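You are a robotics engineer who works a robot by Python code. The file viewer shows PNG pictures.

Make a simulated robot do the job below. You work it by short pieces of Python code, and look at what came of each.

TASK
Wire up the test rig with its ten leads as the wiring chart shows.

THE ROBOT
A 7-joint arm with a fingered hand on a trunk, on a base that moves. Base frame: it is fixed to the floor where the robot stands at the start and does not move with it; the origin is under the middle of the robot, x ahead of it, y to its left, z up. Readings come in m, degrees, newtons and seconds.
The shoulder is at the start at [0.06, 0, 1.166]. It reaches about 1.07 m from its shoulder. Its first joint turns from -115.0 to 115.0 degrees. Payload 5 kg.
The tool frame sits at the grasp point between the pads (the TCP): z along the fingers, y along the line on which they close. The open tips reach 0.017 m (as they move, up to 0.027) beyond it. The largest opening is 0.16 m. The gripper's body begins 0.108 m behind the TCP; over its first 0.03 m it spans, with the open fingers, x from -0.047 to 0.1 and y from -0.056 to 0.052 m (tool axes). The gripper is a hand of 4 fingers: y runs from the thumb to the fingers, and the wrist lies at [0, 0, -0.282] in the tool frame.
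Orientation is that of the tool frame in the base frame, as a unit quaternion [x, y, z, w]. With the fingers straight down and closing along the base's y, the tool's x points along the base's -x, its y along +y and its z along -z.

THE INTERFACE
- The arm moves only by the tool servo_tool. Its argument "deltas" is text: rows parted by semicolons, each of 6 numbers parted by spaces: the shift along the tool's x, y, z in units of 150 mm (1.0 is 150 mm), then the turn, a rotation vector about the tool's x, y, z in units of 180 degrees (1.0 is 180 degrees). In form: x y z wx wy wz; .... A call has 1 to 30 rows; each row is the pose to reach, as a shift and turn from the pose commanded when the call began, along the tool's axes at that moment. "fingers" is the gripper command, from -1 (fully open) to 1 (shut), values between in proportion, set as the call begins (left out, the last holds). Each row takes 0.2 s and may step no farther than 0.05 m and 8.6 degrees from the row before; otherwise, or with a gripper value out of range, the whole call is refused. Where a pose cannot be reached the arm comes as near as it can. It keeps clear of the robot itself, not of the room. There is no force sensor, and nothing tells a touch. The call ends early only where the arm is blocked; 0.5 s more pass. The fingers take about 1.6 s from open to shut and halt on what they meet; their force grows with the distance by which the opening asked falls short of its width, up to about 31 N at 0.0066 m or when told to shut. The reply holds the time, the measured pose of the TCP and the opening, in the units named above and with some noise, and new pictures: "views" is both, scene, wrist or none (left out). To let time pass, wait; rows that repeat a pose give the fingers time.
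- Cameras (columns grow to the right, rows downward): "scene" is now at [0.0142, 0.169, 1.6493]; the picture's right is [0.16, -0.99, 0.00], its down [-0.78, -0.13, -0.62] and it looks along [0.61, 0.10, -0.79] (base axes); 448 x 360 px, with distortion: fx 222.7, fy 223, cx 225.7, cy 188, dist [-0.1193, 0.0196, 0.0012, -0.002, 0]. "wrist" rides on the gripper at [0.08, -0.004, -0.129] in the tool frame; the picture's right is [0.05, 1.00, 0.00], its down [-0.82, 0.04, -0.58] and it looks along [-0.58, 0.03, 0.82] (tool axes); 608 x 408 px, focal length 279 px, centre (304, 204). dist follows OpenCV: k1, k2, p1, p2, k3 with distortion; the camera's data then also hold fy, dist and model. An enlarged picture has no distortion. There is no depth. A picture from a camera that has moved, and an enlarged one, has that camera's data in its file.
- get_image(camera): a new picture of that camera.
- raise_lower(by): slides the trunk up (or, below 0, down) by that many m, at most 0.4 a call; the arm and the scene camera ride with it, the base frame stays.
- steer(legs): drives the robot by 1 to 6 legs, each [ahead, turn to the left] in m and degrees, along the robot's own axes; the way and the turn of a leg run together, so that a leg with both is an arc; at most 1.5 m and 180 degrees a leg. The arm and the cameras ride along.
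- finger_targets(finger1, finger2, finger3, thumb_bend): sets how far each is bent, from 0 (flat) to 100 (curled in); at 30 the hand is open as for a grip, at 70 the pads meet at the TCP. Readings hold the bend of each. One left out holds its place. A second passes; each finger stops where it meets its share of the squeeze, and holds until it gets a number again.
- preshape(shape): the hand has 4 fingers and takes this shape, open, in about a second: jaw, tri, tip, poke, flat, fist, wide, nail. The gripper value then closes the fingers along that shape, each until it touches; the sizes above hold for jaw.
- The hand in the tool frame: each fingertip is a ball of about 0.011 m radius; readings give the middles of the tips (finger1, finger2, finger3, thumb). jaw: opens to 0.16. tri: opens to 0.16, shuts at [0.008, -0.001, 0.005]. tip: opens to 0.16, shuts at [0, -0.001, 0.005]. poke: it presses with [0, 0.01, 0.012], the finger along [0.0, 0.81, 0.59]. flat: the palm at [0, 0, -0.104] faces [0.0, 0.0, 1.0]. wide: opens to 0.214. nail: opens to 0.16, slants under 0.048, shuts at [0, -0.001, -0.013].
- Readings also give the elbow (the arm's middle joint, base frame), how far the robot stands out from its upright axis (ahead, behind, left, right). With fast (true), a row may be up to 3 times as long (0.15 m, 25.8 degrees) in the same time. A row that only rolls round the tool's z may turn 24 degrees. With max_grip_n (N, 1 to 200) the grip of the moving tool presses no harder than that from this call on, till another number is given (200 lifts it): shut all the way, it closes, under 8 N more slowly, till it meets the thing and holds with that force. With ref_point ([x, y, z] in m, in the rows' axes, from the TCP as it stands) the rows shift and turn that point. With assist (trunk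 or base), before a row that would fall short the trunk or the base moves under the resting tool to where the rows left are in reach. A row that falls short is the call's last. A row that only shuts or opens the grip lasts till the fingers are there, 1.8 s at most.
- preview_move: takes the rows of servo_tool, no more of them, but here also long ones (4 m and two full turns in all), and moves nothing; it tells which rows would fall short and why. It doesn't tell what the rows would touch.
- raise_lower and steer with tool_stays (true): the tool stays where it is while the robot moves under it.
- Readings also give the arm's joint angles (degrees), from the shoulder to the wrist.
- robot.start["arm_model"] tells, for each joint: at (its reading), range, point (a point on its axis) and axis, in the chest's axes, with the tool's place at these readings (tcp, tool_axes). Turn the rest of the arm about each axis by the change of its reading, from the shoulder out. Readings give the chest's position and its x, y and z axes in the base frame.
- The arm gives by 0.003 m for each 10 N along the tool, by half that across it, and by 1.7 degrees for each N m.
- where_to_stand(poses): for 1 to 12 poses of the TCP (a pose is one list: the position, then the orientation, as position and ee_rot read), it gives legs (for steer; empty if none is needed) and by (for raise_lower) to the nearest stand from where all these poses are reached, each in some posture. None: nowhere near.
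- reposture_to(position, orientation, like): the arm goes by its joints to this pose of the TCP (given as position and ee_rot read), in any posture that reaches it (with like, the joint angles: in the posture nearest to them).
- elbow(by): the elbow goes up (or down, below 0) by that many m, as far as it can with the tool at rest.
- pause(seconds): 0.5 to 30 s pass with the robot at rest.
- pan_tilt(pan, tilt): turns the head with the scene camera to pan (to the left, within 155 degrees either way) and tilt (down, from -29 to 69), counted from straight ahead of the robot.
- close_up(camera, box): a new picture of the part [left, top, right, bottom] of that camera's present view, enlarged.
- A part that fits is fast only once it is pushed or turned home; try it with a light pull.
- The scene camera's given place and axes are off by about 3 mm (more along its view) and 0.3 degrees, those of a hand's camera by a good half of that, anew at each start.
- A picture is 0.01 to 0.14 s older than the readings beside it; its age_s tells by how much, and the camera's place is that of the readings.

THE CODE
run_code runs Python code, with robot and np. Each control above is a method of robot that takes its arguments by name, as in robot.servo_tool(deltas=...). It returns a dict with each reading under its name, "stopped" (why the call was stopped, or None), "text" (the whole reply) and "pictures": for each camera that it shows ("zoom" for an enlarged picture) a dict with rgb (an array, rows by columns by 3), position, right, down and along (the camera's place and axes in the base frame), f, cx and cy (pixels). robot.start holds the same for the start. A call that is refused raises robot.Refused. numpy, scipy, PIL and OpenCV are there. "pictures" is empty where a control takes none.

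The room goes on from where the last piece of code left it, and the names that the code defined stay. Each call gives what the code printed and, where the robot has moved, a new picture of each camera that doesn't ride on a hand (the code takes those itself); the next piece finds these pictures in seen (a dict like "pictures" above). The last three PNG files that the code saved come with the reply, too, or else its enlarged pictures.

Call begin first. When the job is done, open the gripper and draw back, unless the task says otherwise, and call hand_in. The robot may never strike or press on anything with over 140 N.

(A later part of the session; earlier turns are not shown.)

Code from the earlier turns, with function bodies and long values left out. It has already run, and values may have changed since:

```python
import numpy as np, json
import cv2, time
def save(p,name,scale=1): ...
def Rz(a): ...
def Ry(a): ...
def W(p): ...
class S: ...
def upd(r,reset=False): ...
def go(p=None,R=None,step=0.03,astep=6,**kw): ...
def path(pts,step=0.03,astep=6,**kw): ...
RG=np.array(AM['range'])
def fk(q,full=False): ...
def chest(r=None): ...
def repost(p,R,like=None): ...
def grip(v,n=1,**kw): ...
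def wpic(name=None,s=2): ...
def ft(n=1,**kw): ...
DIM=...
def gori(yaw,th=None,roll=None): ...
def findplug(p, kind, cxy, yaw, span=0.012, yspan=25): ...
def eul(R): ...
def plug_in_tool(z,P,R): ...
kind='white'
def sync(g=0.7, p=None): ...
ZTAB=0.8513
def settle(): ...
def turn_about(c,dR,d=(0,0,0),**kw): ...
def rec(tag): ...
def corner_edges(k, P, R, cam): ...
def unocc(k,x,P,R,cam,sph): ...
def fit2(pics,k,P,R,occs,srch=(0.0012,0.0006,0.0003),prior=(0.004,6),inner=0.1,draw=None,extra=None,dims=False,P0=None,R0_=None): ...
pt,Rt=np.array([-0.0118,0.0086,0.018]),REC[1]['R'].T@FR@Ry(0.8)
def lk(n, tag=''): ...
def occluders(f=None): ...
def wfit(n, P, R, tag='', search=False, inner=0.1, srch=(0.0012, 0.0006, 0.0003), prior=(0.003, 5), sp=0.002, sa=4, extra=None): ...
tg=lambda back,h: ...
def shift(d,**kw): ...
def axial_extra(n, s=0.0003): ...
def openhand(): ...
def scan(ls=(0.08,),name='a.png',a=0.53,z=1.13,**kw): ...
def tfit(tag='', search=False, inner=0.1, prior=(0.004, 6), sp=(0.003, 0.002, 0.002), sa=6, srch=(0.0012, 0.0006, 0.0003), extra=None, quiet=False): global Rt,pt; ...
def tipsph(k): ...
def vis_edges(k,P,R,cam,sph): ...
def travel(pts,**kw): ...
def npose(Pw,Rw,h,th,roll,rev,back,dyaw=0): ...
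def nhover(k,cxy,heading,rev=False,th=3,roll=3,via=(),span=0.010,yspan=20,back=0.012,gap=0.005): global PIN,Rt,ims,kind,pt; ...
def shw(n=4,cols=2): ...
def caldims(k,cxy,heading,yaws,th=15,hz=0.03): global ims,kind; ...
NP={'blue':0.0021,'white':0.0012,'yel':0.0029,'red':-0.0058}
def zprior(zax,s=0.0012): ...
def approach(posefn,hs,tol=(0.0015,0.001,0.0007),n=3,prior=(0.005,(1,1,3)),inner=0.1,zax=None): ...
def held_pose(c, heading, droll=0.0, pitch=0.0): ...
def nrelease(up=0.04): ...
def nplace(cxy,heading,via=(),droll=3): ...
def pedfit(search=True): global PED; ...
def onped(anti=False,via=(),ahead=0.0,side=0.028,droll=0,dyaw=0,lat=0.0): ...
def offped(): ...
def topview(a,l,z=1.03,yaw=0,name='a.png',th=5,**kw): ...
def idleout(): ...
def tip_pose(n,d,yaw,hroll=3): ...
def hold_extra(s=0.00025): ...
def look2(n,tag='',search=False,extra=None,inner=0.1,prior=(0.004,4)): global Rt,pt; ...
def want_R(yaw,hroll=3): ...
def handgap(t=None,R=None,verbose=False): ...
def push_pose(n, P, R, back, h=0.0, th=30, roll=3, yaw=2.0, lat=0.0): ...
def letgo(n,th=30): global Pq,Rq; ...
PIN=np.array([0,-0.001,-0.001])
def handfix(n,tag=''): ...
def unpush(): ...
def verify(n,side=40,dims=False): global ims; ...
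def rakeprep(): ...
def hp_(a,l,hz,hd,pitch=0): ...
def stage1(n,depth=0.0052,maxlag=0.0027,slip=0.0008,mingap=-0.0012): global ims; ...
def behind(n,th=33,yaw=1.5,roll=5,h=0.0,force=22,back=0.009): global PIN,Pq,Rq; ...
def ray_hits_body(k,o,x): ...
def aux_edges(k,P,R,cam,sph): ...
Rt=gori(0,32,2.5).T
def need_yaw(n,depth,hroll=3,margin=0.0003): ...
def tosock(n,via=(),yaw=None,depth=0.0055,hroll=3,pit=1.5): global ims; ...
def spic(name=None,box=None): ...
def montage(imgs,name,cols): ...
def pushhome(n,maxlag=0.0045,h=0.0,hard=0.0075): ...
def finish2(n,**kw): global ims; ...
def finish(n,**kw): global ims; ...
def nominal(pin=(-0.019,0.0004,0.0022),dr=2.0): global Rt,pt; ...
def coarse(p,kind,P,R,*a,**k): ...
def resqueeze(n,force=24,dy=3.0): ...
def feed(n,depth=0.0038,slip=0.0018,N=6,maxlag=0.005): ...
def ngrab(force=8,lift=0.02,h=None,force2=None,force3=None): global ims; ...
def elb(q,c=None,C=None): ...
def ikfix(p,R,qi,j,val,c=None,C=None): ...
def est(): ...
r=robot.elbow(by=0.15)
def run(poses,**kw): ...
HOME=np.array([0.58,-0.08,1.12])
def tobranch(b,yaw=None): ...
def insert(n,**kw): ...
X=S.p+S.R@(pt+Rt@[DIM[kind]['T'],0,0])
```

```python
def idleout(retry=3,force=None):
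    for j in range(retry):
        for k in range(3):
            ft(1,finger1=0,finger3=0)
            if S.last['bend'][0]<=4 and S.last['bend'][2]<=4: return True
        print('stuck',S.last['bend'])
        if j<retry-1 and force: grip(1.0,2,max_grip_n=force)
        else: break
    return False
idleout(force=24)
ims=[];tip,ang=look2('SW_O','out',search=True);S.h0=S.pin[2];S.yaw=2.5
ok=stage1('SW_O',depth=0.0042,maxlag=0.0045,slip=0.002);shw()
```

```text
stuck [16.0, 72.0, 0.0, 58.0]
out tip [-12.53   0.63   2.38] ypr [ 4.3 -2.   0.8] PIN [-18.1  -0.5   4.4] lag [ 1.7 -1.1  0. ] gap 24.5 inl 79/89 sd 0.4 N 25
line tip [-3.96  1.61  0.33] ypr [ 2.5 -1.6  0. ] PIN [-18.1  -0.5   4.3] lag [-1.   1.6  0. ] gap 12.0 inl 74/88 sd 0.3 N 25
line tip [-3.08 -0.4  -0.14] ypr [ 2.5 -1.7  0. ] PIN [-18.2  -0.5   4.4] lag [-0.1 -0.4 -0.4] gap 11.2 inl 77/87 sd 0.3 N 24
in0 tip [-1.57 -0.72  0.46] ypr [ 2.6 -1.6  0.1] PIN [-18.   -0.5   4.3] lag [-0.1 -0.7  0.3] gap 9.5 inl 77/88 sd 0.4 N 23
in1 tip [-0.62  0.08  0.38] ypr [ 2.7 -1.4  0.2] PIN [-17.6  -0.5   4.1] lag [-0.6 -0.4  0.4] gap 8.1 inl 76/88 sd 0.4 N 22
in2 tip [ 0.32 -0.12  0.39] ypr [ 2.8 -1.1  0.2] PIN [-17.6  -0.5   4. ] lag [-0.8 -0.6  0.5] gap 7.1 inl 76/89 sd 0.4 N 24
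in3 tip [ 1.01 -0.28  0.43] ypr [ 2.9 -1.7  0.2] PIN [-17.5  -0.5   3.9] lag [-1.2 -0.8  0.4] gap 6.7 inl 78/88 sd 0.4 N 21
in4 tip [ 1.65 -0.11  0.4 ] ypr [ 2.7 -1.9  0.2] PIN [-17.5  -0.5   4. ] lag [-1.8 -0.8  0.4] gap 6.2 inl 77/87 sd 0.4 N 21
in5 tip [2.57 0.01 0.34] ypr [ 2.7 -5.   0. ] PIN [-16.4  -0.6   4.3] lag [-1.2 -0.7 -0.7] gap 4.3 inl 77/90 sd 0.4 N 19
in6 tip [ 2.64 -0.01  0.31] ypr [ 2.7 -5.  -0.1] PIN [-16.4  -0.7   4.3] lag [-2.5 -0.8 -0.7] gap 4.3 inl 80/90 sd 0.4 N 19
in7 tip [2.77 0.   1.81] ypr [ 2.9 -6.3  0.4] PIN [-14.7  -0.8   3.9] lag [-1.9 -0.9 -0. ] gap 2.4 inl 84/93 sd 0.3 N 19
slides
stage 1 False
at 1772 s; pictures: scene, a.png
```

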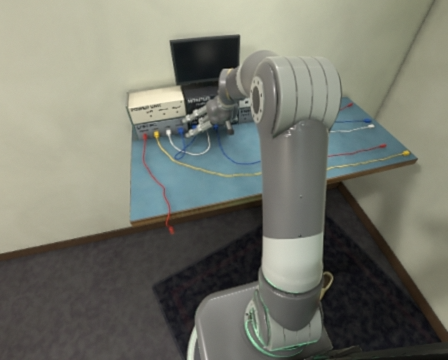

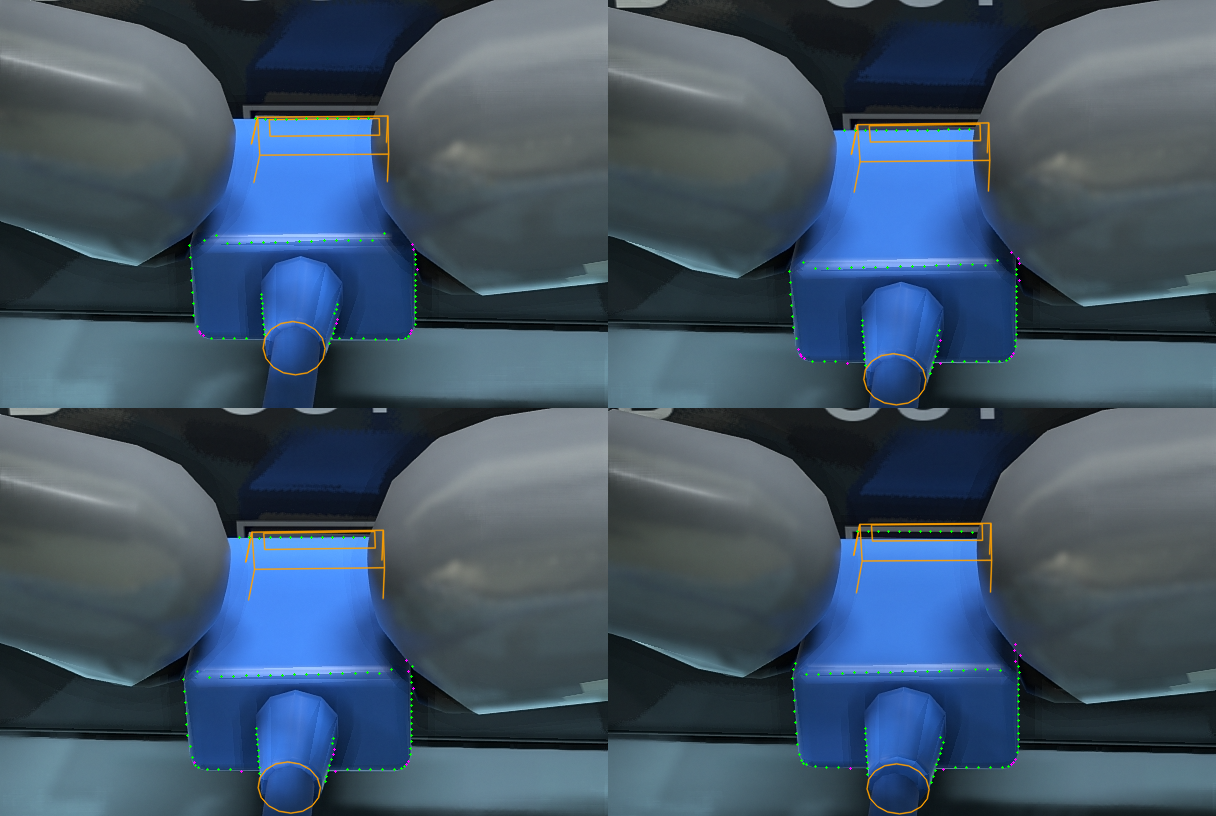

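```python
shift([0.001,0,0.0007])
S.P=np.array([-0.006,-0.0004,-0.0003]);S.Rq=Rz(2.8)@Ry(-4);S.lag=np.array([-0.002,-0.0008,0])
finish('SW_O')
```

```text
let go tip [4.47 0.15 0.68] ypr [ 1.9 -6.1 -1.1] PIN [-15.9  -1.1   5.6] lag [-0.9 -0.  -0.2] f3 1.6 inl 106/137 sd 0.3 N 18
behind tip [3.88 0.22 0.18] ypr [ 2.2 -4.5 -0.1] PIN [-34.3   0.4  13.2] lag [ 1.5 -0.   1.1] f3 25.2 inl 108/116 sd 0.4 N 30
placed PIN [-41.5  -1.1  -4.5] lag [-1.2  0.3 -1.2] gap 19.9 [[0.0007, 0.0177, 0.0062], [0.0003, -0.0212, 0.0036]]
start PIN [-41.1  -2.3  -3. ] lag [-0.7 -0.5 -0.9] gap 19.5 [[0.0, 0.0104, 0.0065], [-0.0002, -0.0134, 0.0038]]
p0 PIN [-41.   -1.7  -2.3] lag [-2.6 -0.9 -1.4] gap 19.2 [[0.0, 0.0104, 0.0065], [-0.0002, -0.0134, 0.0038]]
p1 PIN [-40.1  -1.5  -1. ] lag [-3.8 -1.5 -1.3] gap 18.2 [[0.0, 0.0104, 0.0065], [-0.0002, -0.0134, 0.0038]]
p2 PIN [-39.1  -0.7   0.4] lag [-4.7 -1.5 -0.4] gap 17.0 [[0.0, 0.0104, 0.0065], [-0.0002, -0.0134, 0.0038]]
p3 PIN [-36.6  -0.2   0.1] lag [-4.3 -1.3 -0.5] gap 14.1 [[0.0, 0.0104, 0.0065], [-0.0002, -0.0134, 0.0038]]
p4 PIN [-35.1  -0.1  -0.6] lag [-4.7 -1.3 -1.1] gap 12.5 [[0.0, 0.0104, 0.0065], [-0.0002, -0.0134, 0.0038]]
p5 PIN [-34.7  -0.7  -0.4] lag [-6.3 -2.  -1.2] gap 12.1 [[0.0, 0.0104, 0.0065], [0.0001, -0.0113, 0.0047]]
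bottomed
locate n 34 rms 0.97 [ 0.28  1.2  -0.41] [ 0.01  0.05 -0.06]
SW_O shoulder [0.46 0.36 0.17] [-0.4 -0.8 -1. ] {'n': 113, 'inl': 104, 'rms': 0.042, 'sd': 0.38}
DONE 7
at 1798 s; pictures: scene, a.png
```

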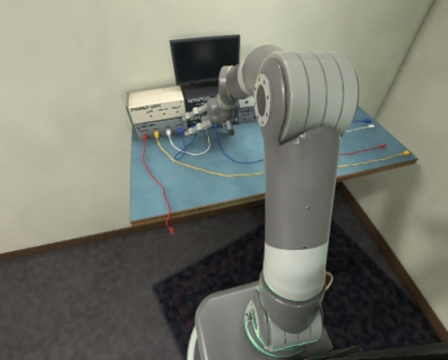

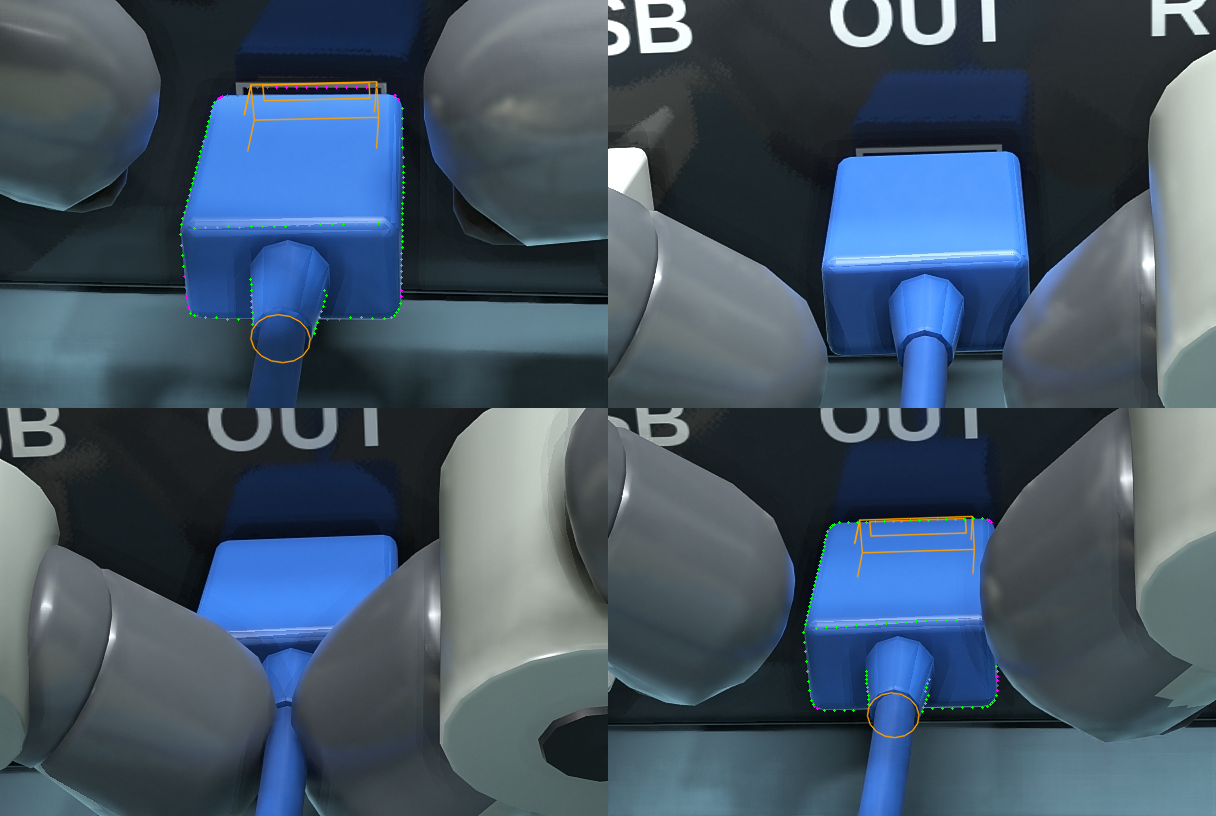

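```python
path([(S.p+[-0.02,0,0.05],S.R),(S.p+[-0.07,0,0.09],S.R)])
upd(robot.preshape(shape='nail'))
o=topview(0.55,-0.22,1.13,yaw=-10,arange=(0.44,0.98),lrange=(0.15,-0.75),res=0.0007)
def reach(p,R,b):
    qi=np.array([25,20,0,89,-10,60,-125] if b=='A' else [25,20,0,89,-130,-80,30.])
    best=None
    for q7 in ((-125,-30,60) if b=='A' else (90,30,-40)):
        qi[6]=q7;q,e=ikfix(p,R,qi,2,0)
        if e<1 and (q>RG[:,0]).all() and (q<RG[:,1]).all() and (q[5]>0)==(b=='A'): return q.round(0)
        if best is None or e<best[0]: best=(round(e,1),q.round(0))
    return 'no',best
for nm,xy,hd in (('blue1',(0.811,-0.372),84),('redC',(0.733,-0.28),112),('white2',(0.703,-0.355),90),('redB L',(0.596,-0.19),80),('yel2 L',(0.508,-0.208),90)):
    p=np.array([*xy,0.86])
    print(nm,'B',reach(p,gori(hd,32,4.5),'B'),'rev3',reach(p,gori(hd-180,3,3),'A'),'rev15',reach(p,gori(hd-180,15,3),'A'))
for nm,xy,hd in (('blue1 R',(0.75,-0.728),-93),('white2 R',(0.708,-0.72),-90),('redB R',(0.573,-0.67),-90),('yel2 R',(0.512,-0.745),-90)):
    print(nm,reach(np.array([*xy,0.86]),gori(hd,32,4.5),'A'),reach(np.array([*xy,0.86]),gori(hd,15,4.5),'A'))
```

```text
blue1 B ('no', (np.float64(56.3), array([  38.,   71.,    0.,   12., -107., -125.,   22.]))) rev3 ('no', (np.float64(6.4), array([ 28.,  68.,   0.,  12., -41., 116., -61.]))) rev15 [ 24.  60.  -0.  29. -45. 102. -48.]
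redC B ('no', (np.float64(21.3), array([  32.,   70.,    0.,   12.,  -78., -173.,   38.]))) rev3 [ 25.  37.  -0.  69. -24.  84. -71.] rev15 [ 21.  30.  -0.  80. -29.  67. -56.]
white2 B ('no', (np.float64(11.9), array([  41.,   71.,    0.,   12.,  -85., -159.,   40.]))) rev3 [ 31.  38.  -0.  66. -26.  85. -55.] rev15 [ 27.  34.   0.  75. -34.  74. -41.]
redB L B [  36.   27.    0.   91. -123.  -99.   -3.] rev3 [ 21.  13.   0. 104. -22.  69. -28.] rev15 [ 14.  13.  -0. 106. -36.  68. -13.]
yel2 L B [  42.   22.    0.   99. -127. -103.  -15.] rev3 [ 28.   3.  -0. 117. -19.  65. -44.] rev15 [ 20.   0.  -0. 122. -33.  60. -26.]
blue1 R ('no', (np.float64(43.7), array([ 44.,  73.,   0.,  12., -42.,  70., -55.]))) ('no', (np.float64(72.0), array([ 48.,  72.,   0.,  12., -29.,  74., -64.])))
white2 R ('no', (np.float64(21.9), array([ 46.,  72.,   0.,  12., -42.,  76., -63.]))) ('no', (np.float64(53.0), array([ 49.,  71.,   0.,  12., -30.,  81., -71.])))
redB R [ 51.  42.  -0.  65. -38.  55. -51.] [ 55.  56.   0.  36. -31.  87. -78.]
yel2 R [ 58.  47.   0.  57. -33.  56. -63.] ('no', (np.float64(5.8), array([ 62.,  69.,   0.,  12., -34.,  99., -91.])))
at 1804 s; pictures: scene, a.png
```

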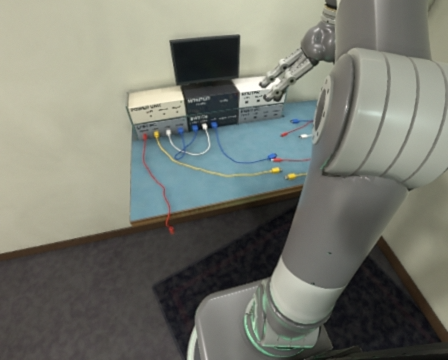

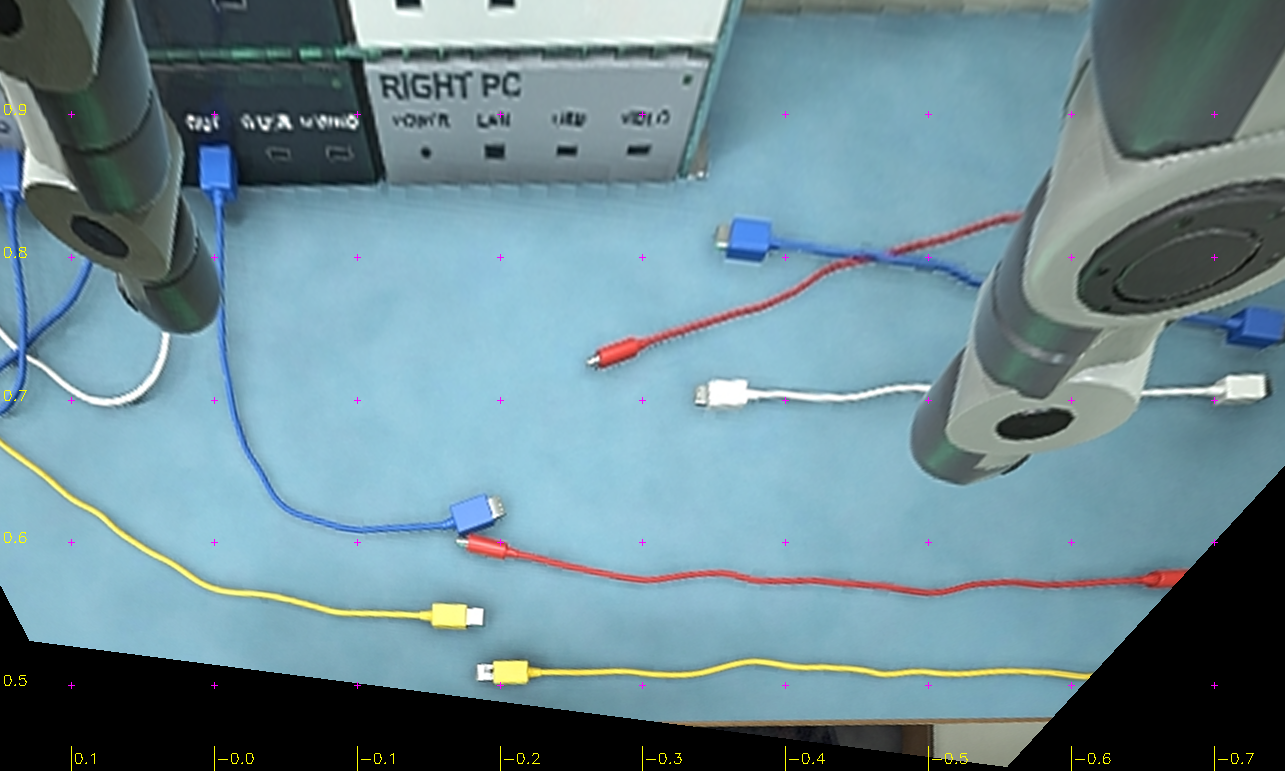

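```python
c0,C0=chest()
def reach(p,R,b,dz=0,da=0):
    c=c0+[da,0,dz]
    qi=np.array([25,20,0,89,-10,60,-125] if b=='A' else [25,20,0,89,-130,-80,30.]);best=None
    for q7 in ((-125,-30,60) if b=='A' else (90,30,-40)):
        qi[6]=q7;q,e=ikfix(p,R,qi,2,0,c,C0)
        if e<1 and (q>RG[:,0]).all() and (q<RG[:,1]).all() and (q[5]>0)==(b=='A'): return q.round(0).astype(int).tolist()
        if best is None or e<best[0]: best=(round(float(e),1),q.round(0).astype(int).tolist())
    return 'no',best
for dz in (0,0.1,0.2,0.3):
    print(dz,'white2',reach(np.array([0.703,-0.36,0.86]),gori(90,32,4.5),'B',dz),'blue1',reach(np.array([0.811,-0.372,0.86]),gori(84,10,3),'B',dz),'redC',reach(np.array([0.733,-0.28,0.86]),gori(112,14,1.5),'B',dz))
    print('   sock',reach(np.array([0.825,-0.052,0.876]),gori(2.5,33,7),'B',dz),reach(np.array([0.825,-0.092,0.876]),gori(2.5,33,7),'B',dz),'PU_M',reach(np.array([0.825,0.178,0.955]),gori(4,18,4),'B',dz))
```

```text
0 white2 ('no', (13.7, [41, 71, 0, 12, -86, -158, 38])) blue1 ('no', (33.0, [32, 68, 0, 12, -130, -121, 18])) redC [28, 53, 0, 40, -131, -121, -8]
   sock [9, 24, 0, 94, -148, -38, 75] [13, 25, 0, 92, -144, -40, 70] PU_M [-13, 33, 0, 63, -157, -77, 122]
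0.1 white2 ('no', (4.1, [41, 78, 0, 12, -98, -147, 25])) blue1 ('no', (21.8, [32, 76, 0, 12, -134, -115, 14])) redC [28, 55, 0, 51, -140, -103, -19]
   sock [9, 31, 0, 99, -140, -25, 59] [13, 32, 0, 97, -137, -28, 54] PU_M [-13, 35, 0, 74, -163, -61, 117]
0.2 white2 ('no', (2.0, [41, 86, 0, 12, -108, -134, 13])) blue1 ('no', (17.3, [32, 83, 0, 12, -138, -106, 9])) redC [28, 61, 0, 55, -145, -90, -26]
   sock [9, 40, 0, 101, -118, -16, 31] [13, 41, 0, 99, -118, -19, 29] PU_M ('no', (0.0, [-13, 40, 0, 81, -167, -47, 112]))
0.3 white2 ('no', (6.8, [41, 93, 0, 12, -117, -121, 2])) blue1 ('no', (19.3, [32, 90, 0, 12, -143, -96, 3])) redC [28, 70, 0, 53, -148, -82, -30]
   sock [9, 51, 0, 98, -80, -14, -9] [13, 52, 0, 97, -87, -16, -4] PU_M ('no', (0.0, [-13, 48, 0, 83, -170, -36, 109]))
at 1804 s; pictures: none, as the robot has not moved
```

```python
for da,dz in ((0.05,0),(0.065,0),(0.065,0.08)):
    print(da,dz,'white2',reach(np.array([0.703,-0.36,0.86]),gori(90,32,4.5),'B',dz,da),'blue1',reach(np.array([0.811,-0.372,0.86]),gori(84,10,3),'B',dz,da),reach(np.array([0.811,-0.372,0.925]),gori(84,10,3),'B',dz,da))
    print('   sock',reach(np.array([0.825,-0.052,0.876]),gori(2.5,33,7),'B',dz,da),reach(np.array([0.76,-0.092,0.91]),gori(2.5,33,7),'B',dz,da))
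go(HOME,gori(0,12,0));tobranch('B')
r=robot.pan_tilt(pan=-25,tilt=69);upd(r);save(cv2.resize(r['pictures']['scene']['rgb'],None,fx=2,fy=2),'a.png')
print(W(np.array([*r['robot x, y, heading'][:2],0])),r['robot x, y, heading'],r['stands out'])
```

```text
0.05 0 white2 [43, 60, 0, 33, -100, -145, 20] blue1 ('no', (11.1, [34, 68, 0, 12, -124, -131, 23])) ('no', (22.4, [34, 63, 0, 12, -122, -134, 26]))
   sock [10, 17, 0, 104, -146, -35, 70] [17, 8, 0, 111, -141, -40, 64]
0.065 0 white2 [44, 56, 0, 40, -106, -139, 14] blue1 ('no', (4.5, [34, 68, 0, 12, -122, -135, 25])) ('no', (15.9, [34, 63, 0, 12, -119, -138, 28]))
   sock [11, 15, 0, 106, -145, -34, 69] [17, 6, 0, 113, -141, -40, 63]
0.065 0.08 white2 [44, 58, 0, 48, -117, -123, -1] blue1 [34, 65, 0, 30, -135, -113, 10] ('no', (2.3, [34, 69, 0, 12, -123, -134, 24]))
   sock [11, 21, 0, 111, -135, -24, 52] [17, 12, 0, 119, -132, -29, 46]
joint-line range a 0.58 0.8 zmin 1.11 [  14.   -1.    0.   84. -140. -105.   90.]
Traceback (most recent call last):
  File "code221", line 4, in <module>
    go(HOME,gori(0,12,0));tobranch('B')
                          ~~~~~~~~^^^^^
  File "code210", line 21, in tobranch
    repost(HOME,R,q);est()
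    ~~~~~~^^^^^^^^^^
  File "code10", line 4, in repost
    r=robot.reposture_to(position=[float(x) for x in B(p)],orientation=[float(x) for x in Rot.from_matrix(BW@R).as_quat()],**kw)
Refused: it found no way there; nothing moved
at 1805 s; pictures: scene
```

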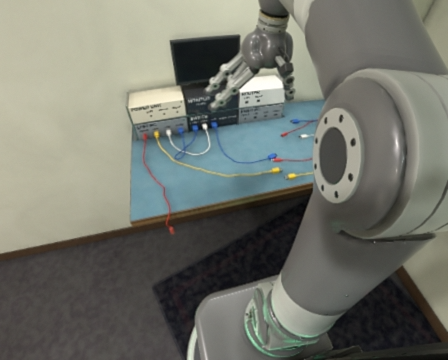

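```python
def branchq(p,R,b):
    qi=np.array([10,5,0,100,5,40,-125] if b=='A' else [10,5,0,100,-150,-40,75.])
    return ikfix(p,R,qi,2,0)
c,C=chest()
for p,th in (((0.66,-0.08,1.0),45),((0.68,-0.08,1.02),55),((0.68,-0.1,1.05),60)):
    p=np.array(p);R=gori(5,th,0);qa,ea=branchq(p,R,'A');qb,eb=branchq(p,R,'B')
    tr=np.array([c+C@fk(qa+(qb-qa)*s)[0] for s in np.linspace(0,1,21)])
    print(p,th,qa.round(0),qb.round(0),round(ea+eb,2),tr.min(0).round(2),tr.max(0).round(2))
```

```text
[ 0.66 -0.08  1.  ] 45 [  16.  -10.    0.  121.   23.   33. -142.] [  16.  -10.   -0.  121. -140.  -33.   55.] 0.0 [ 0.66 -0.19  1.  ] [ 0.72 -0.07  1.1 ]
[ 0.68 -0.08  1.02] 55 [  17.  -10.    0.  125.   49.   25. -163.] [  17.  -10.   -0.  125. -118.  -25.   30.] 0.0 [ 0.67 -0.18  1.01] [ 0.71 -0.08  1.08]
[ 0.68 -0.1   1.05] 60 [  21.  -12.   -0.  124.   60.   28. -176.] [  21.  -12.    0.  124. -106.  -28.   18.] 0.0 [ 0.66 -0.21  1.03] [ 0.7  -0.1   1.11]
at 1805 s; pictures: none, as the robot has not moved
```

```python
SWP=np.array([0.65,-0.08,1.04])
def tobranch(b):
    if (S.last['joint angles'][5]>0)==(b=='A') and (b=='B' or S.last['joint angles'][6]<100): return
    R=gori(5,50,0);travel([(SWP,R)]);q,e=branchq(SWP,R,b);repost(SWP,R,q);est()
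tobranch('B');go(HOME,gori(25,12,0));est()
r=robot.pan_tilt(pan=-25,tilt=69);upd(r);save(cv2.resize(r['pictures']['scene']['rgb'],None,fx=2,fy=2),'a.png')
print(W(np.array([*r['robot x, y, heading'][:2],0])),r['robot x, y, heading'],r['stands out'])
```

```text
q [18.9, -13.9, 0.9, 122.9, -133.3, -33.3, 49.1] elbow [0.07  0.016 1.305] p [ 0.65 -0.08  1.04]
q [20.6, -1.4, 5.8, 85.4, -139.6, -104.7, 84.0] elbow [ 0.151 -0.005  1.311] p [ 0.58 -0.08  1.12]
[ 0.06096573 -0.00133797  0.        ] [0.0455, 0.0406, 43.6] [0.576, 0.302, 0.345, 0.345]
at 1816 s; pictures: scene, a.png
```

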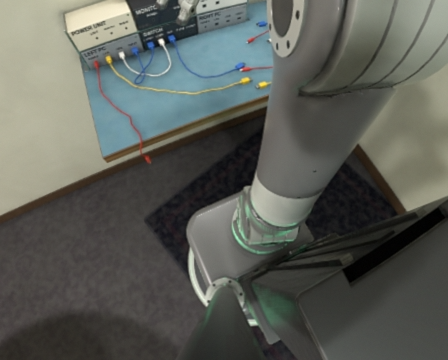

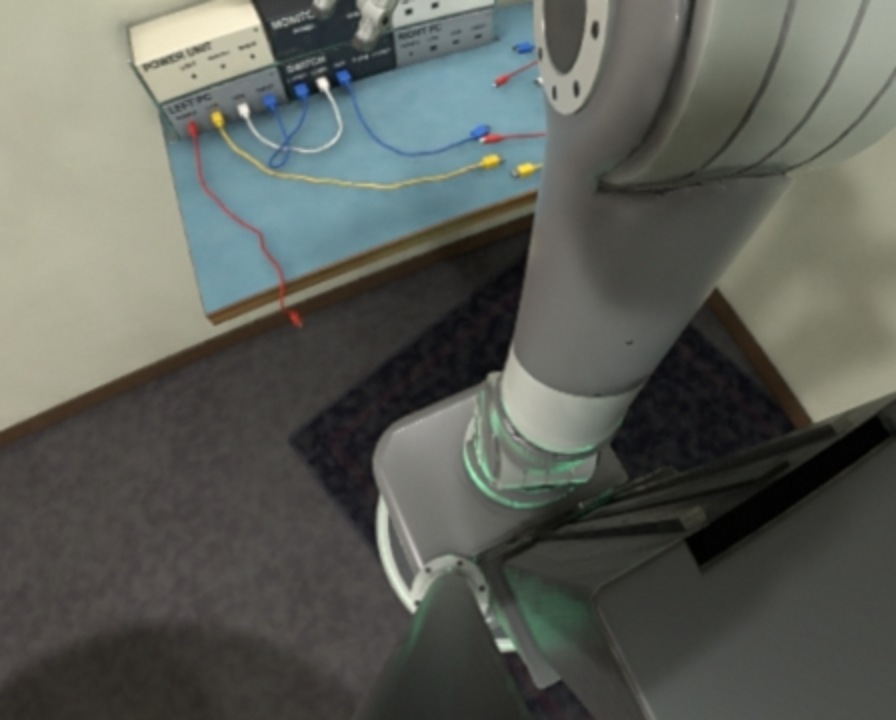

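```python
go(np.array([0.55,-0.08,1.12]),gori(25,12,0))
r=robot.steer(legs=[[0.08,0]]);upd(r,True);print(r['stopped'],W(np.array([*r['robot x, y, heading'][:2],0])),r['robot x, y, heading'])
r=robot.raise_lower(by=0.08);upd(r,True);print(r['trunk travel left (down, up)'])
upd(robot.pan_tilt(pan=-18,tilt=54));c0,C0=chest()
nhover('white',(0.703,-0.358),90,th=32,roll=4.5,back=0.0075,via=[(np.array([0.65,-0.2,1.05]),gori(60,25,2))]);est()
shw(1,1)
```

```text
None [ 0.14321968 -0.00242781  0.        ] [0.1064, 0.0959, 43.4]
[-0.61, 0.38]
seen at [ 0.7046 -0.3616  0.8556] ypr [90.8  1.3  0. ] PIN [-16.1   0.1  37.1] f [-21.6  20.3  47. ] th [-23.6 -22.2  45.9] inl 118/132 sd 0.3
q [43.8, 55.7, -3.1, 49.2, -113.6, -126.1, -0.5] elbow [ 0.45  -0.237  1.186] p [ 0.704 -0.364  0.892]
at 1825 s; pictures: scene, a.png
```

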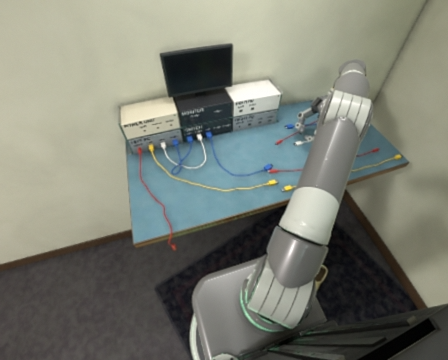

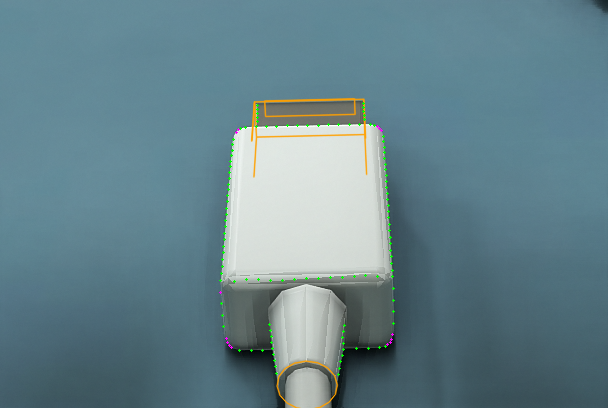

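```python
def ngrab(force=8,lift=0.02,h=None,force2=None,force3=None):
    global ims
    h=NP[kind] if h is None else h
    approach(lambda P,R,h_:npose(P,R,h_,**S.np),(h+0.009,h),zax=ZTAB+DIM[kind]['H']/2);ims=ims[-1:]
    grip(1.0,2,max_grip_n=force);print('shut',S.last['gripper_width'],S.last['fingertips'][1::2])
    if force2:
        go(S.p+[0,0,0.004],step=0.004);grip(1.0,2,max_grip_n=force2);lift-=0.004
    if lift>0: go(S.p+[0,0,lift],step=0.005)
    if force3: grip(1.0,3,max_grip_n=force3)
    idleout(force=force3 or force2 or force)
    settle();tfit('lifted',search=True);print(S.last['bend'],S.last['fingertips'][1::2])
def trunk(by):
    p,R=S.p.copy(),S.R.copy();r=robot.raise_lower(by=by,tool_stays=True);upd(r,True);print('trunk',r['trunk travel left (down, up)'],r['stopped'],((S.p-p)*1e3).round(1))
ngrab(force=8,force2=15,force3=22);g=ims[-1]
travel([hp_(0.68,-0.28,0.05,90),hp_(0.665,-0.08,0.07,80),hp_(0.675,0.01,0.09,55)],step=0.015,astep=4);trunk(-0.08);est();a1=spic()
travel([hp_(0.73,-0.03,0.09,25),hp_(0.77,-0.05,0.06,6)],step=0.015,astep=4);est()
tosock('SW_RU',yaw=2.5);est();a2=spic()
montage([g,a1,a2,ims[-1]],'a.png',2)
```

```text
h 10.2 off [ 1.3  1.2 -0.7] read [-2.3  0.8 -1.8] ypr [90.6  0.7  0.1] z 3.2 inl 121/130
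h 1.2 off [-0.4  0.6 -0.1] read [-1.7  1.3 -1.1] ypr [90.4  0.5  0. ] z 4.0 inl 119/128
shut 0.0067 [[0.0001, 0.0133, -0.0108], [0.0007, -0.018, -0.0141]]
lifted at [ 0.7028 -0.367   0.8799] ypr [91.8 10.9  1.5] PIN [-13.7  -3.1  -2.5] f [-20.7  10.1   5.8] th [-22.  -20.9   5.2] inl 24/28 sd 2.1
[0.0, 73.0, 1.0, 59.0] [[0.0, 0.0128, -0.0113], [0.0001, -0.0182, -0.0129]]
trunk [-0.53, 0.46] None [-2.1  0.5  0.7]
q [28.5, 1.0, 5.5, 120.3, -109.9, -72.5, 8.0] elbow [ 0.243 -0.02   1.307] p [0.675 0.009 0.939]
q [23.3, 1.4, 10.5, 124.9, -125.6, -22.2, 37.1] elbow [ 0.247 -0.011  1.306] p [ 0.77  -0.052  0.908]
arrive tip [-18.34   0.07  -0.72] ypr [ 0.2 -2.4 -1.3] PIN [-10.5  -3.2  -3.3] lag [-1.1  0.8 -2.7] gap 20.3 inl 37/51 sd 1.8 N 17
near tip [-5.97 -2.42  2.67] ypr [ 0.1 -2.5  1.6] PIN [-11.3  -2.2  -3.1] lag [-0.9 -0.6  1.7] gap 12.7 inl 37/46 sd 1.8 N 18
h [-2.5 -3.3 -3.1] yaw 2.5
q [22.9, 12.0, 11.7, 118.5, -118.4, -17.0, 27.7] elbow [ 0.312 -0.037  1.292] p [ 0.828 -0.057  0.871]
at 1851 s; pictures: scene, a.png
```

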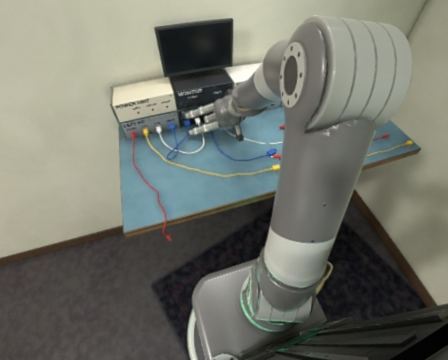

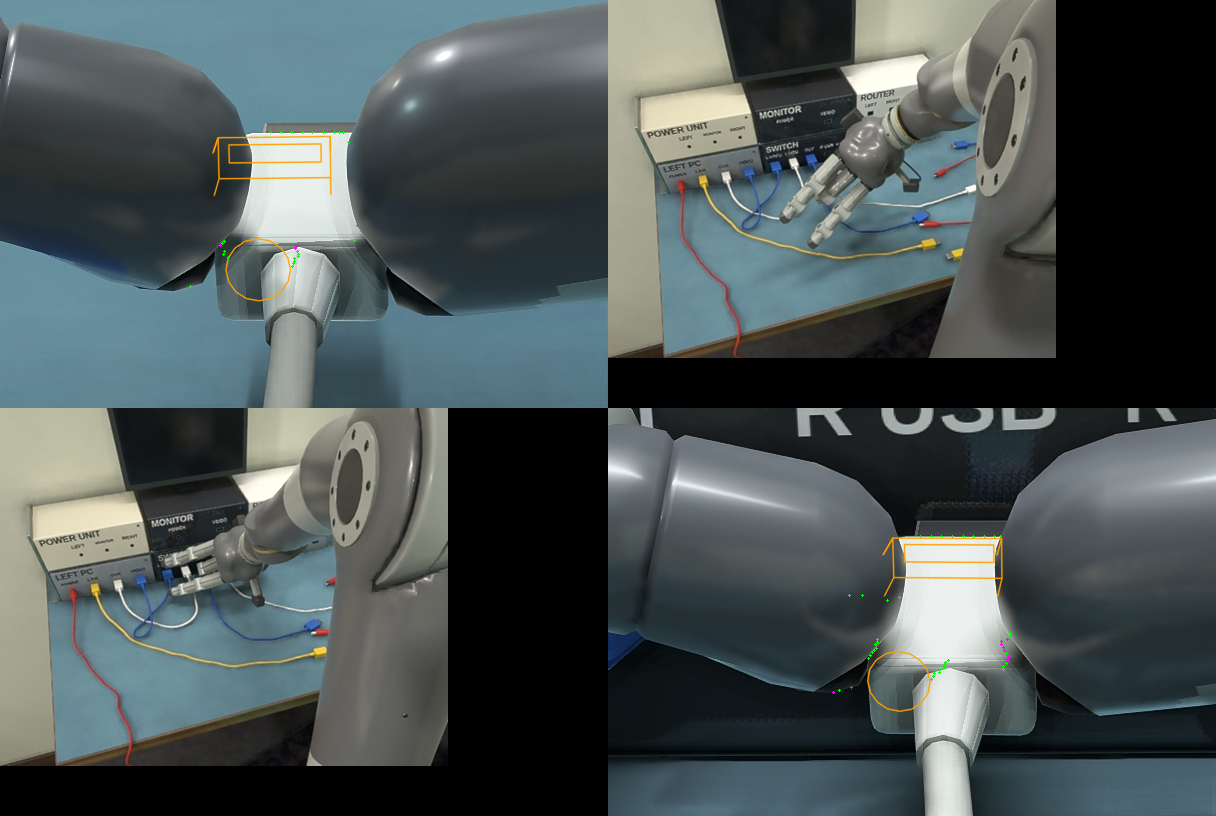

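```python
shift([-0.008,0,0.002]);go(S.p+[-0.02,0,0.012],step=0.008)
def handfit(tag='in hand'):
    global pt,Rt
    res=[]
    for dp in (0,4,-4):
        nominal((-(DIM[kind]['L']-S.np['back'])-0.0005,0,NP[kind]+0.0012),1.0)
        Rt=Rt@Ry(dp);pt=PIN-Rt@np.array((-(DIM[kind]['L']-S.np['back'])-0.0005,0,NP[kind]+0.0012))
        tfit(tag,srch=(0.002,0.0012,0.0006,0.0003),quiet=True);ims.pop();res.append((S.info['inl'],pt.copy(),Rt.copy()))
        if S.info['inl']>0.85*S.info['n'] and S.info['sd']<0.8: break
    _,pt,Rt=max(res,key=lambda x:x[0]);return tfit(tag)
ims=[];handfit();shw(1,1)
```

```text
in hand at [ 0.8029 -0.0578  0.8849] ypr [  1.9 -16.3   1.7] PIN [-16.5   0.5   1.6] f [-21.6  13.3  11.5] th [-21.5 -17.7  11. ] inl 60/67 sd 0.6
at 1854 s; pictures: scene, a.png
```

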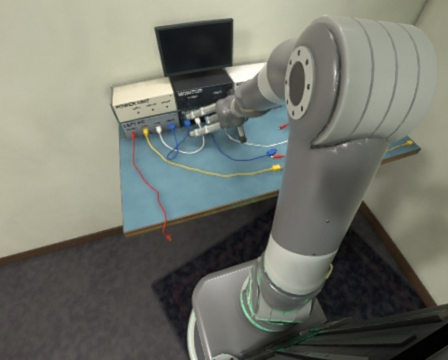

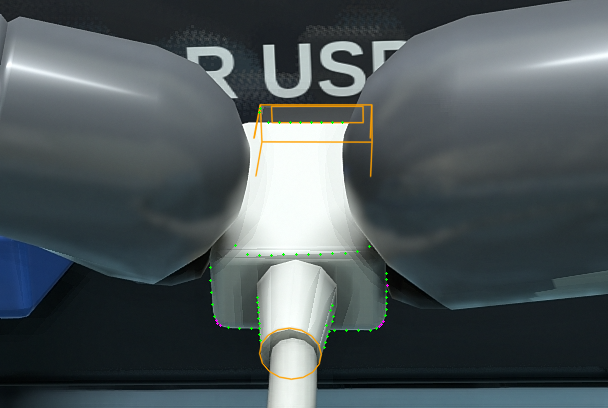

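```python
def ngrab(force=8,lift=0.02,h=None,force2=None,force3=None):
    global ims
    h=NP[kind] if h is None else h
    approach(lambda P,R,h_:npose(P,R,h_,**S.np),(h+0.009,h),zax=ZTAB+DIM[kind]['H']/2);ims=ims[-1:]
    grip(1.0,2,max_grip_n=force);print('shut',S.last['gripper_width'],S.last['fingertips'][1::2])
    if force2:
        go(S.p+[0,0,0.004],step=0.004);grip(1.0,2,max_grip_n=force2);lift-=0.004
    if lift>0: go(S.p+[0,0,lift],step=0.005)
    if force3: grip(1.0,3,max_grip_n=force3)
    idleout(force=force3 or force2 or force);settle()
    if kind=='white': handfit('lifted')
    else: tfit('lifted',search=True)
    print(S.last['bend'],S.last['fingertips'][1::2])
    if S.info['sd']>1.1 or S.info['inl']<0.7*S.info['n']: shw();raise RuntimeError('poor fit in hand')
S.nosearch=True
tosock('SW_RU',yaw=3.0);est()
ok=stage1('SW_RU',depth=0.0042,maxlag=0.0045,slip=0.002);shw()
```

```text
arrive tip [-15.32  -1.72   2.68] ypr [ 3.  -1.3  0.5] PIN [-16.8   0.4   1.6] lag [-1.6 -1.9  1.8] gap 21.3 inl 60/65 sd 0.6 N 21
near tip [-4.26  1.28  1.04] ypr [ 3.2 -1.5  0.2] PIN [-16.5   0.4   1.5] lag [2.  1.2 0.1] gap 10.0 inl 56/64 sd 0.6 N 14
h [1.6 1.6 1.5] yaw 3.0
q [10.5, 15.1, 0.8, 106.1, -152.3, -38.2, 73.2] elbow [ 0.337 -0.025  1.285] p [ 0.821 -0.054  0.875]
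line tip [-2.62 -0.52 -0.35] ypr [ 2.8 -1.8 -0.5] PIN [-16.6   0.3   1.6] lag [ 0.2 -0.5 -0.7] gap 7.8 inl 56/64 sd 0.4 N 16
in0 tip [-0.66  0.25  0.88] ypr [ 2.7 -3.6 -0. ] PIN [-16.8   0.4   1.5] lag [-0.1  0.5 -0.1] gap 6.0 inl 63/68 sd 0.4 N 13
in1 tip [0.06 0.13 0.89] ypr [ 2.8 -3.9 -0. ] PIN [-16.7   0.4   1.4] lag [-0.5  0.5  0.2] gap 5.2 inl 62/66 sd 0.4 N 13
in2 tip [0.76 0.92 0.83] ypr [ 3.5 -4.   0.6] PIN [-16.8   0.2   1.5] lag [-1.1  0.9  0.6] gap 4.5 inl 58/62 sd 0.4 N 14
in3 tip [1.52 0.6  0.85] ypr [ 3.8 -5.6  1. ] PIN [-16.2   0.3   1.3] lag [-0.9  1.1  0.3] gap 3.2 inl 60/63 sd 0.5 N 14
in4 tip [1.25 0.28 0.83] ypr [ 4.9 -5.5  1.7] PIN [-14.8   0.    1.3] lag [-1.   0.2  0.4] gap 2.1 inl 63/65 sd 0.4 N 12
in5 tip [0.87 0.19 0.84] ypr [ 5.6 -7.4  2.3] PIN [-12.8   0.3   1.4] lag [-0.6  0.2 -0. ] gap 0.4 inl 67/68 sd 0.3 N 12
slides
stage 1 False
at 1865 s; pictures: scene, a.png
```

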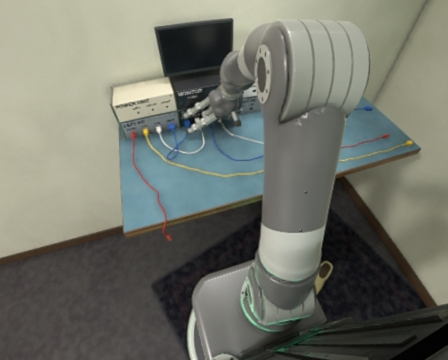

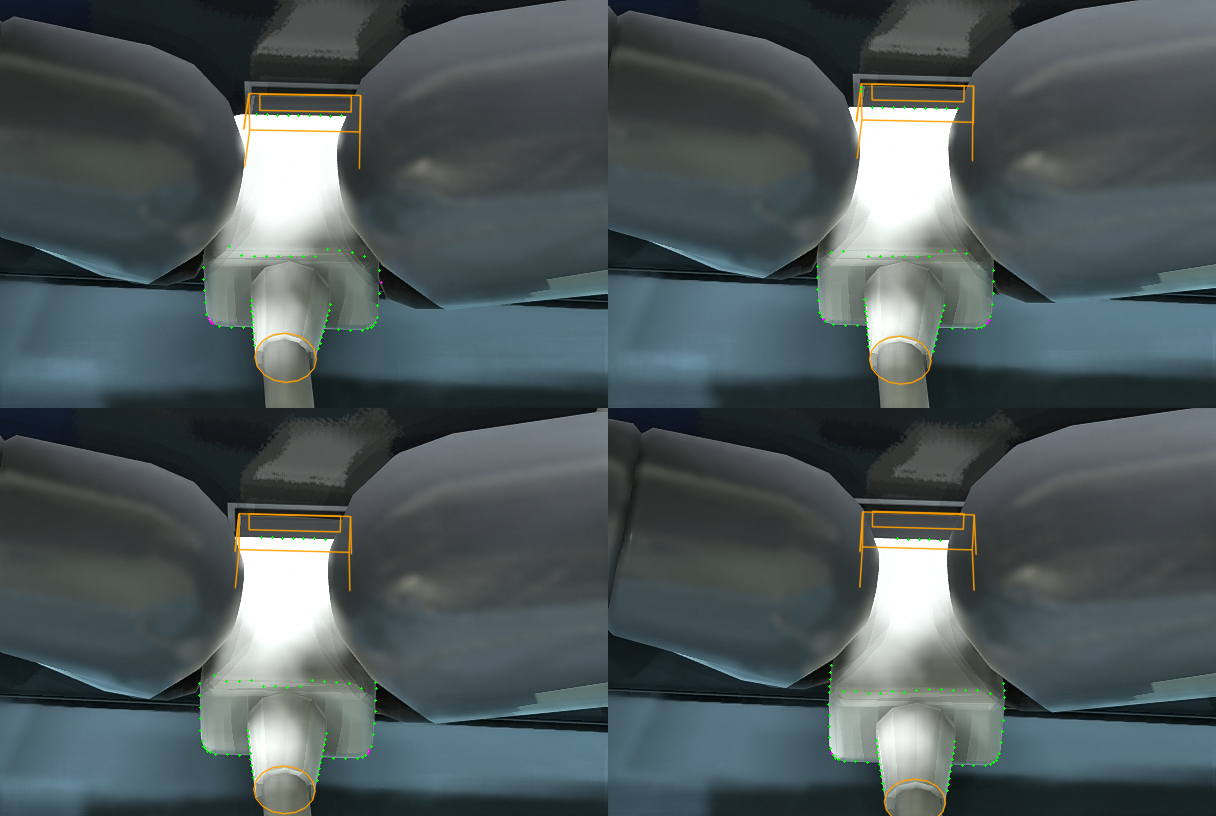

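```python
def regrip(cxy,hd,th=32,roll=4.5,back=0.007,**kw):
    global ims
    shift([-0.006,0,0]);go(S.p+[-0.025,0,0.012],step=0.008)
    tfit('out')
    P,R=nplace(cxy,hd,droll=1);c=P-R@[DIM[kind]['L']/2,0,0]
    nhover(kind,c[:2],eul(R)[0],th=th,roll=roll,back=back);ngrab(force=8,force2=15,force3=22,**kw)
S.nosearch=False
_n=nplace
def nplace(cxy,heading,via=(),droll=3):
    c=np.array([cxy[0],cxy[1],ZTAB+DIM[kind]['H']/2])
    pts=[held_pose(v[:3],v[3]) for v in via]+[held_pose(c+[0,0,0.02],heading,droll)]
    travel(pts,step=0.02,astep=5);settle();sync(0.8);tfit('carried',search=kind!='white')
    go(*held_pose(c+[0,0,0.001],heading,droll),step=0.005);nrelease()
    global pt,Rt
    w=wpic();P,R=findplug(w,kind,cxy,heading,0.012,35);pt,Rt=plug_in_tool(w,P,R)
    tfit('laid',search=True,prior=(0.005,(1.5,1.5,10)),sa=(1,1.5,4))
    return S.p+S.R@pt,S.R@Rt
regrip((0.755,-0.085),18);shw(2)
```

```text
out at [ 0.801  -0.056   0.8843] ypr [ 6.3 -7.2  4. ] PIN [-12.7   0.6   1.4] f [-15.7  13.3  11.5] th [-17.4 -15.3  14.3] inl 62/63 sd 0.4
carried at [ 0.7539 -0.0842  0.8762] ypr [18.4 -0.2  1.4] PIN [-12.6   0.5   1.4] f [-15.4  13.2  11.5] th [-17.4 -15.3  14.4] inl 66/67 sd 0.4
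laid at [ 0.7579 -0.0847  0.8551] ypr [-11.2   0.7  -0.1] PIN [-16.2  -0.4  43. ] f [-31.1  18.8  51.2] th [ -8.6 -24.8  56.1] inl 154/155 sd 0.2
seen at [ 0.7582 -0.0849  0.8559] ypr [-11.4   1.2  -0. ] PIN [-18.4  -0.1  34.3] f [-24.4  21.3  45.2] th [-24.8 -23.   43.3] inl 121/130 sd 0.3
h 10.2 off [-0.4 -0.5  0.6] read [-1.2  0.1  0.2] ypr [-11.2   0.8   0.3] z 4.2 inl 122/130
h 1.2 off [-0.4  0.6  1. ] read [-1.1 -0.8  1.5] ypr [-11.1   0.6   0.4] z 4.5 inl 119/126
h 1.2 off [-0.1 -0.1 -0.8] read [-2.   1.3 -0.3] ypr [-11.6   0.6   0.4] z 3.5 inl 119/126
h 1.2 off [ 0.2 -0.2  0.1] read [-1.4  0.9  0.5] ypr [-11.5   0.6   0.4] z 4.2 inl 122/128
shut 0.0058 [[-0.0001, 0.0131, -0.0107], [0.0006, -0.0177, -0.0127]]
lifted at [ 0.7605 -0.0858  0.8737] ypr [-13.3  -0.9   1. ] PIN [-20.2   0.2   2.7] f [-25.5  13.4  11.9] th [-26.2 -17.4  11.4] inl 51/58 sd 0.8
[0.0, 73.0, 0.0, 59.0] [[-0.0001, 0.0131, -0.0107], [0.0006, -0.0177, -0.0127]]
at 1890 s; pictures: scene, a.png
```

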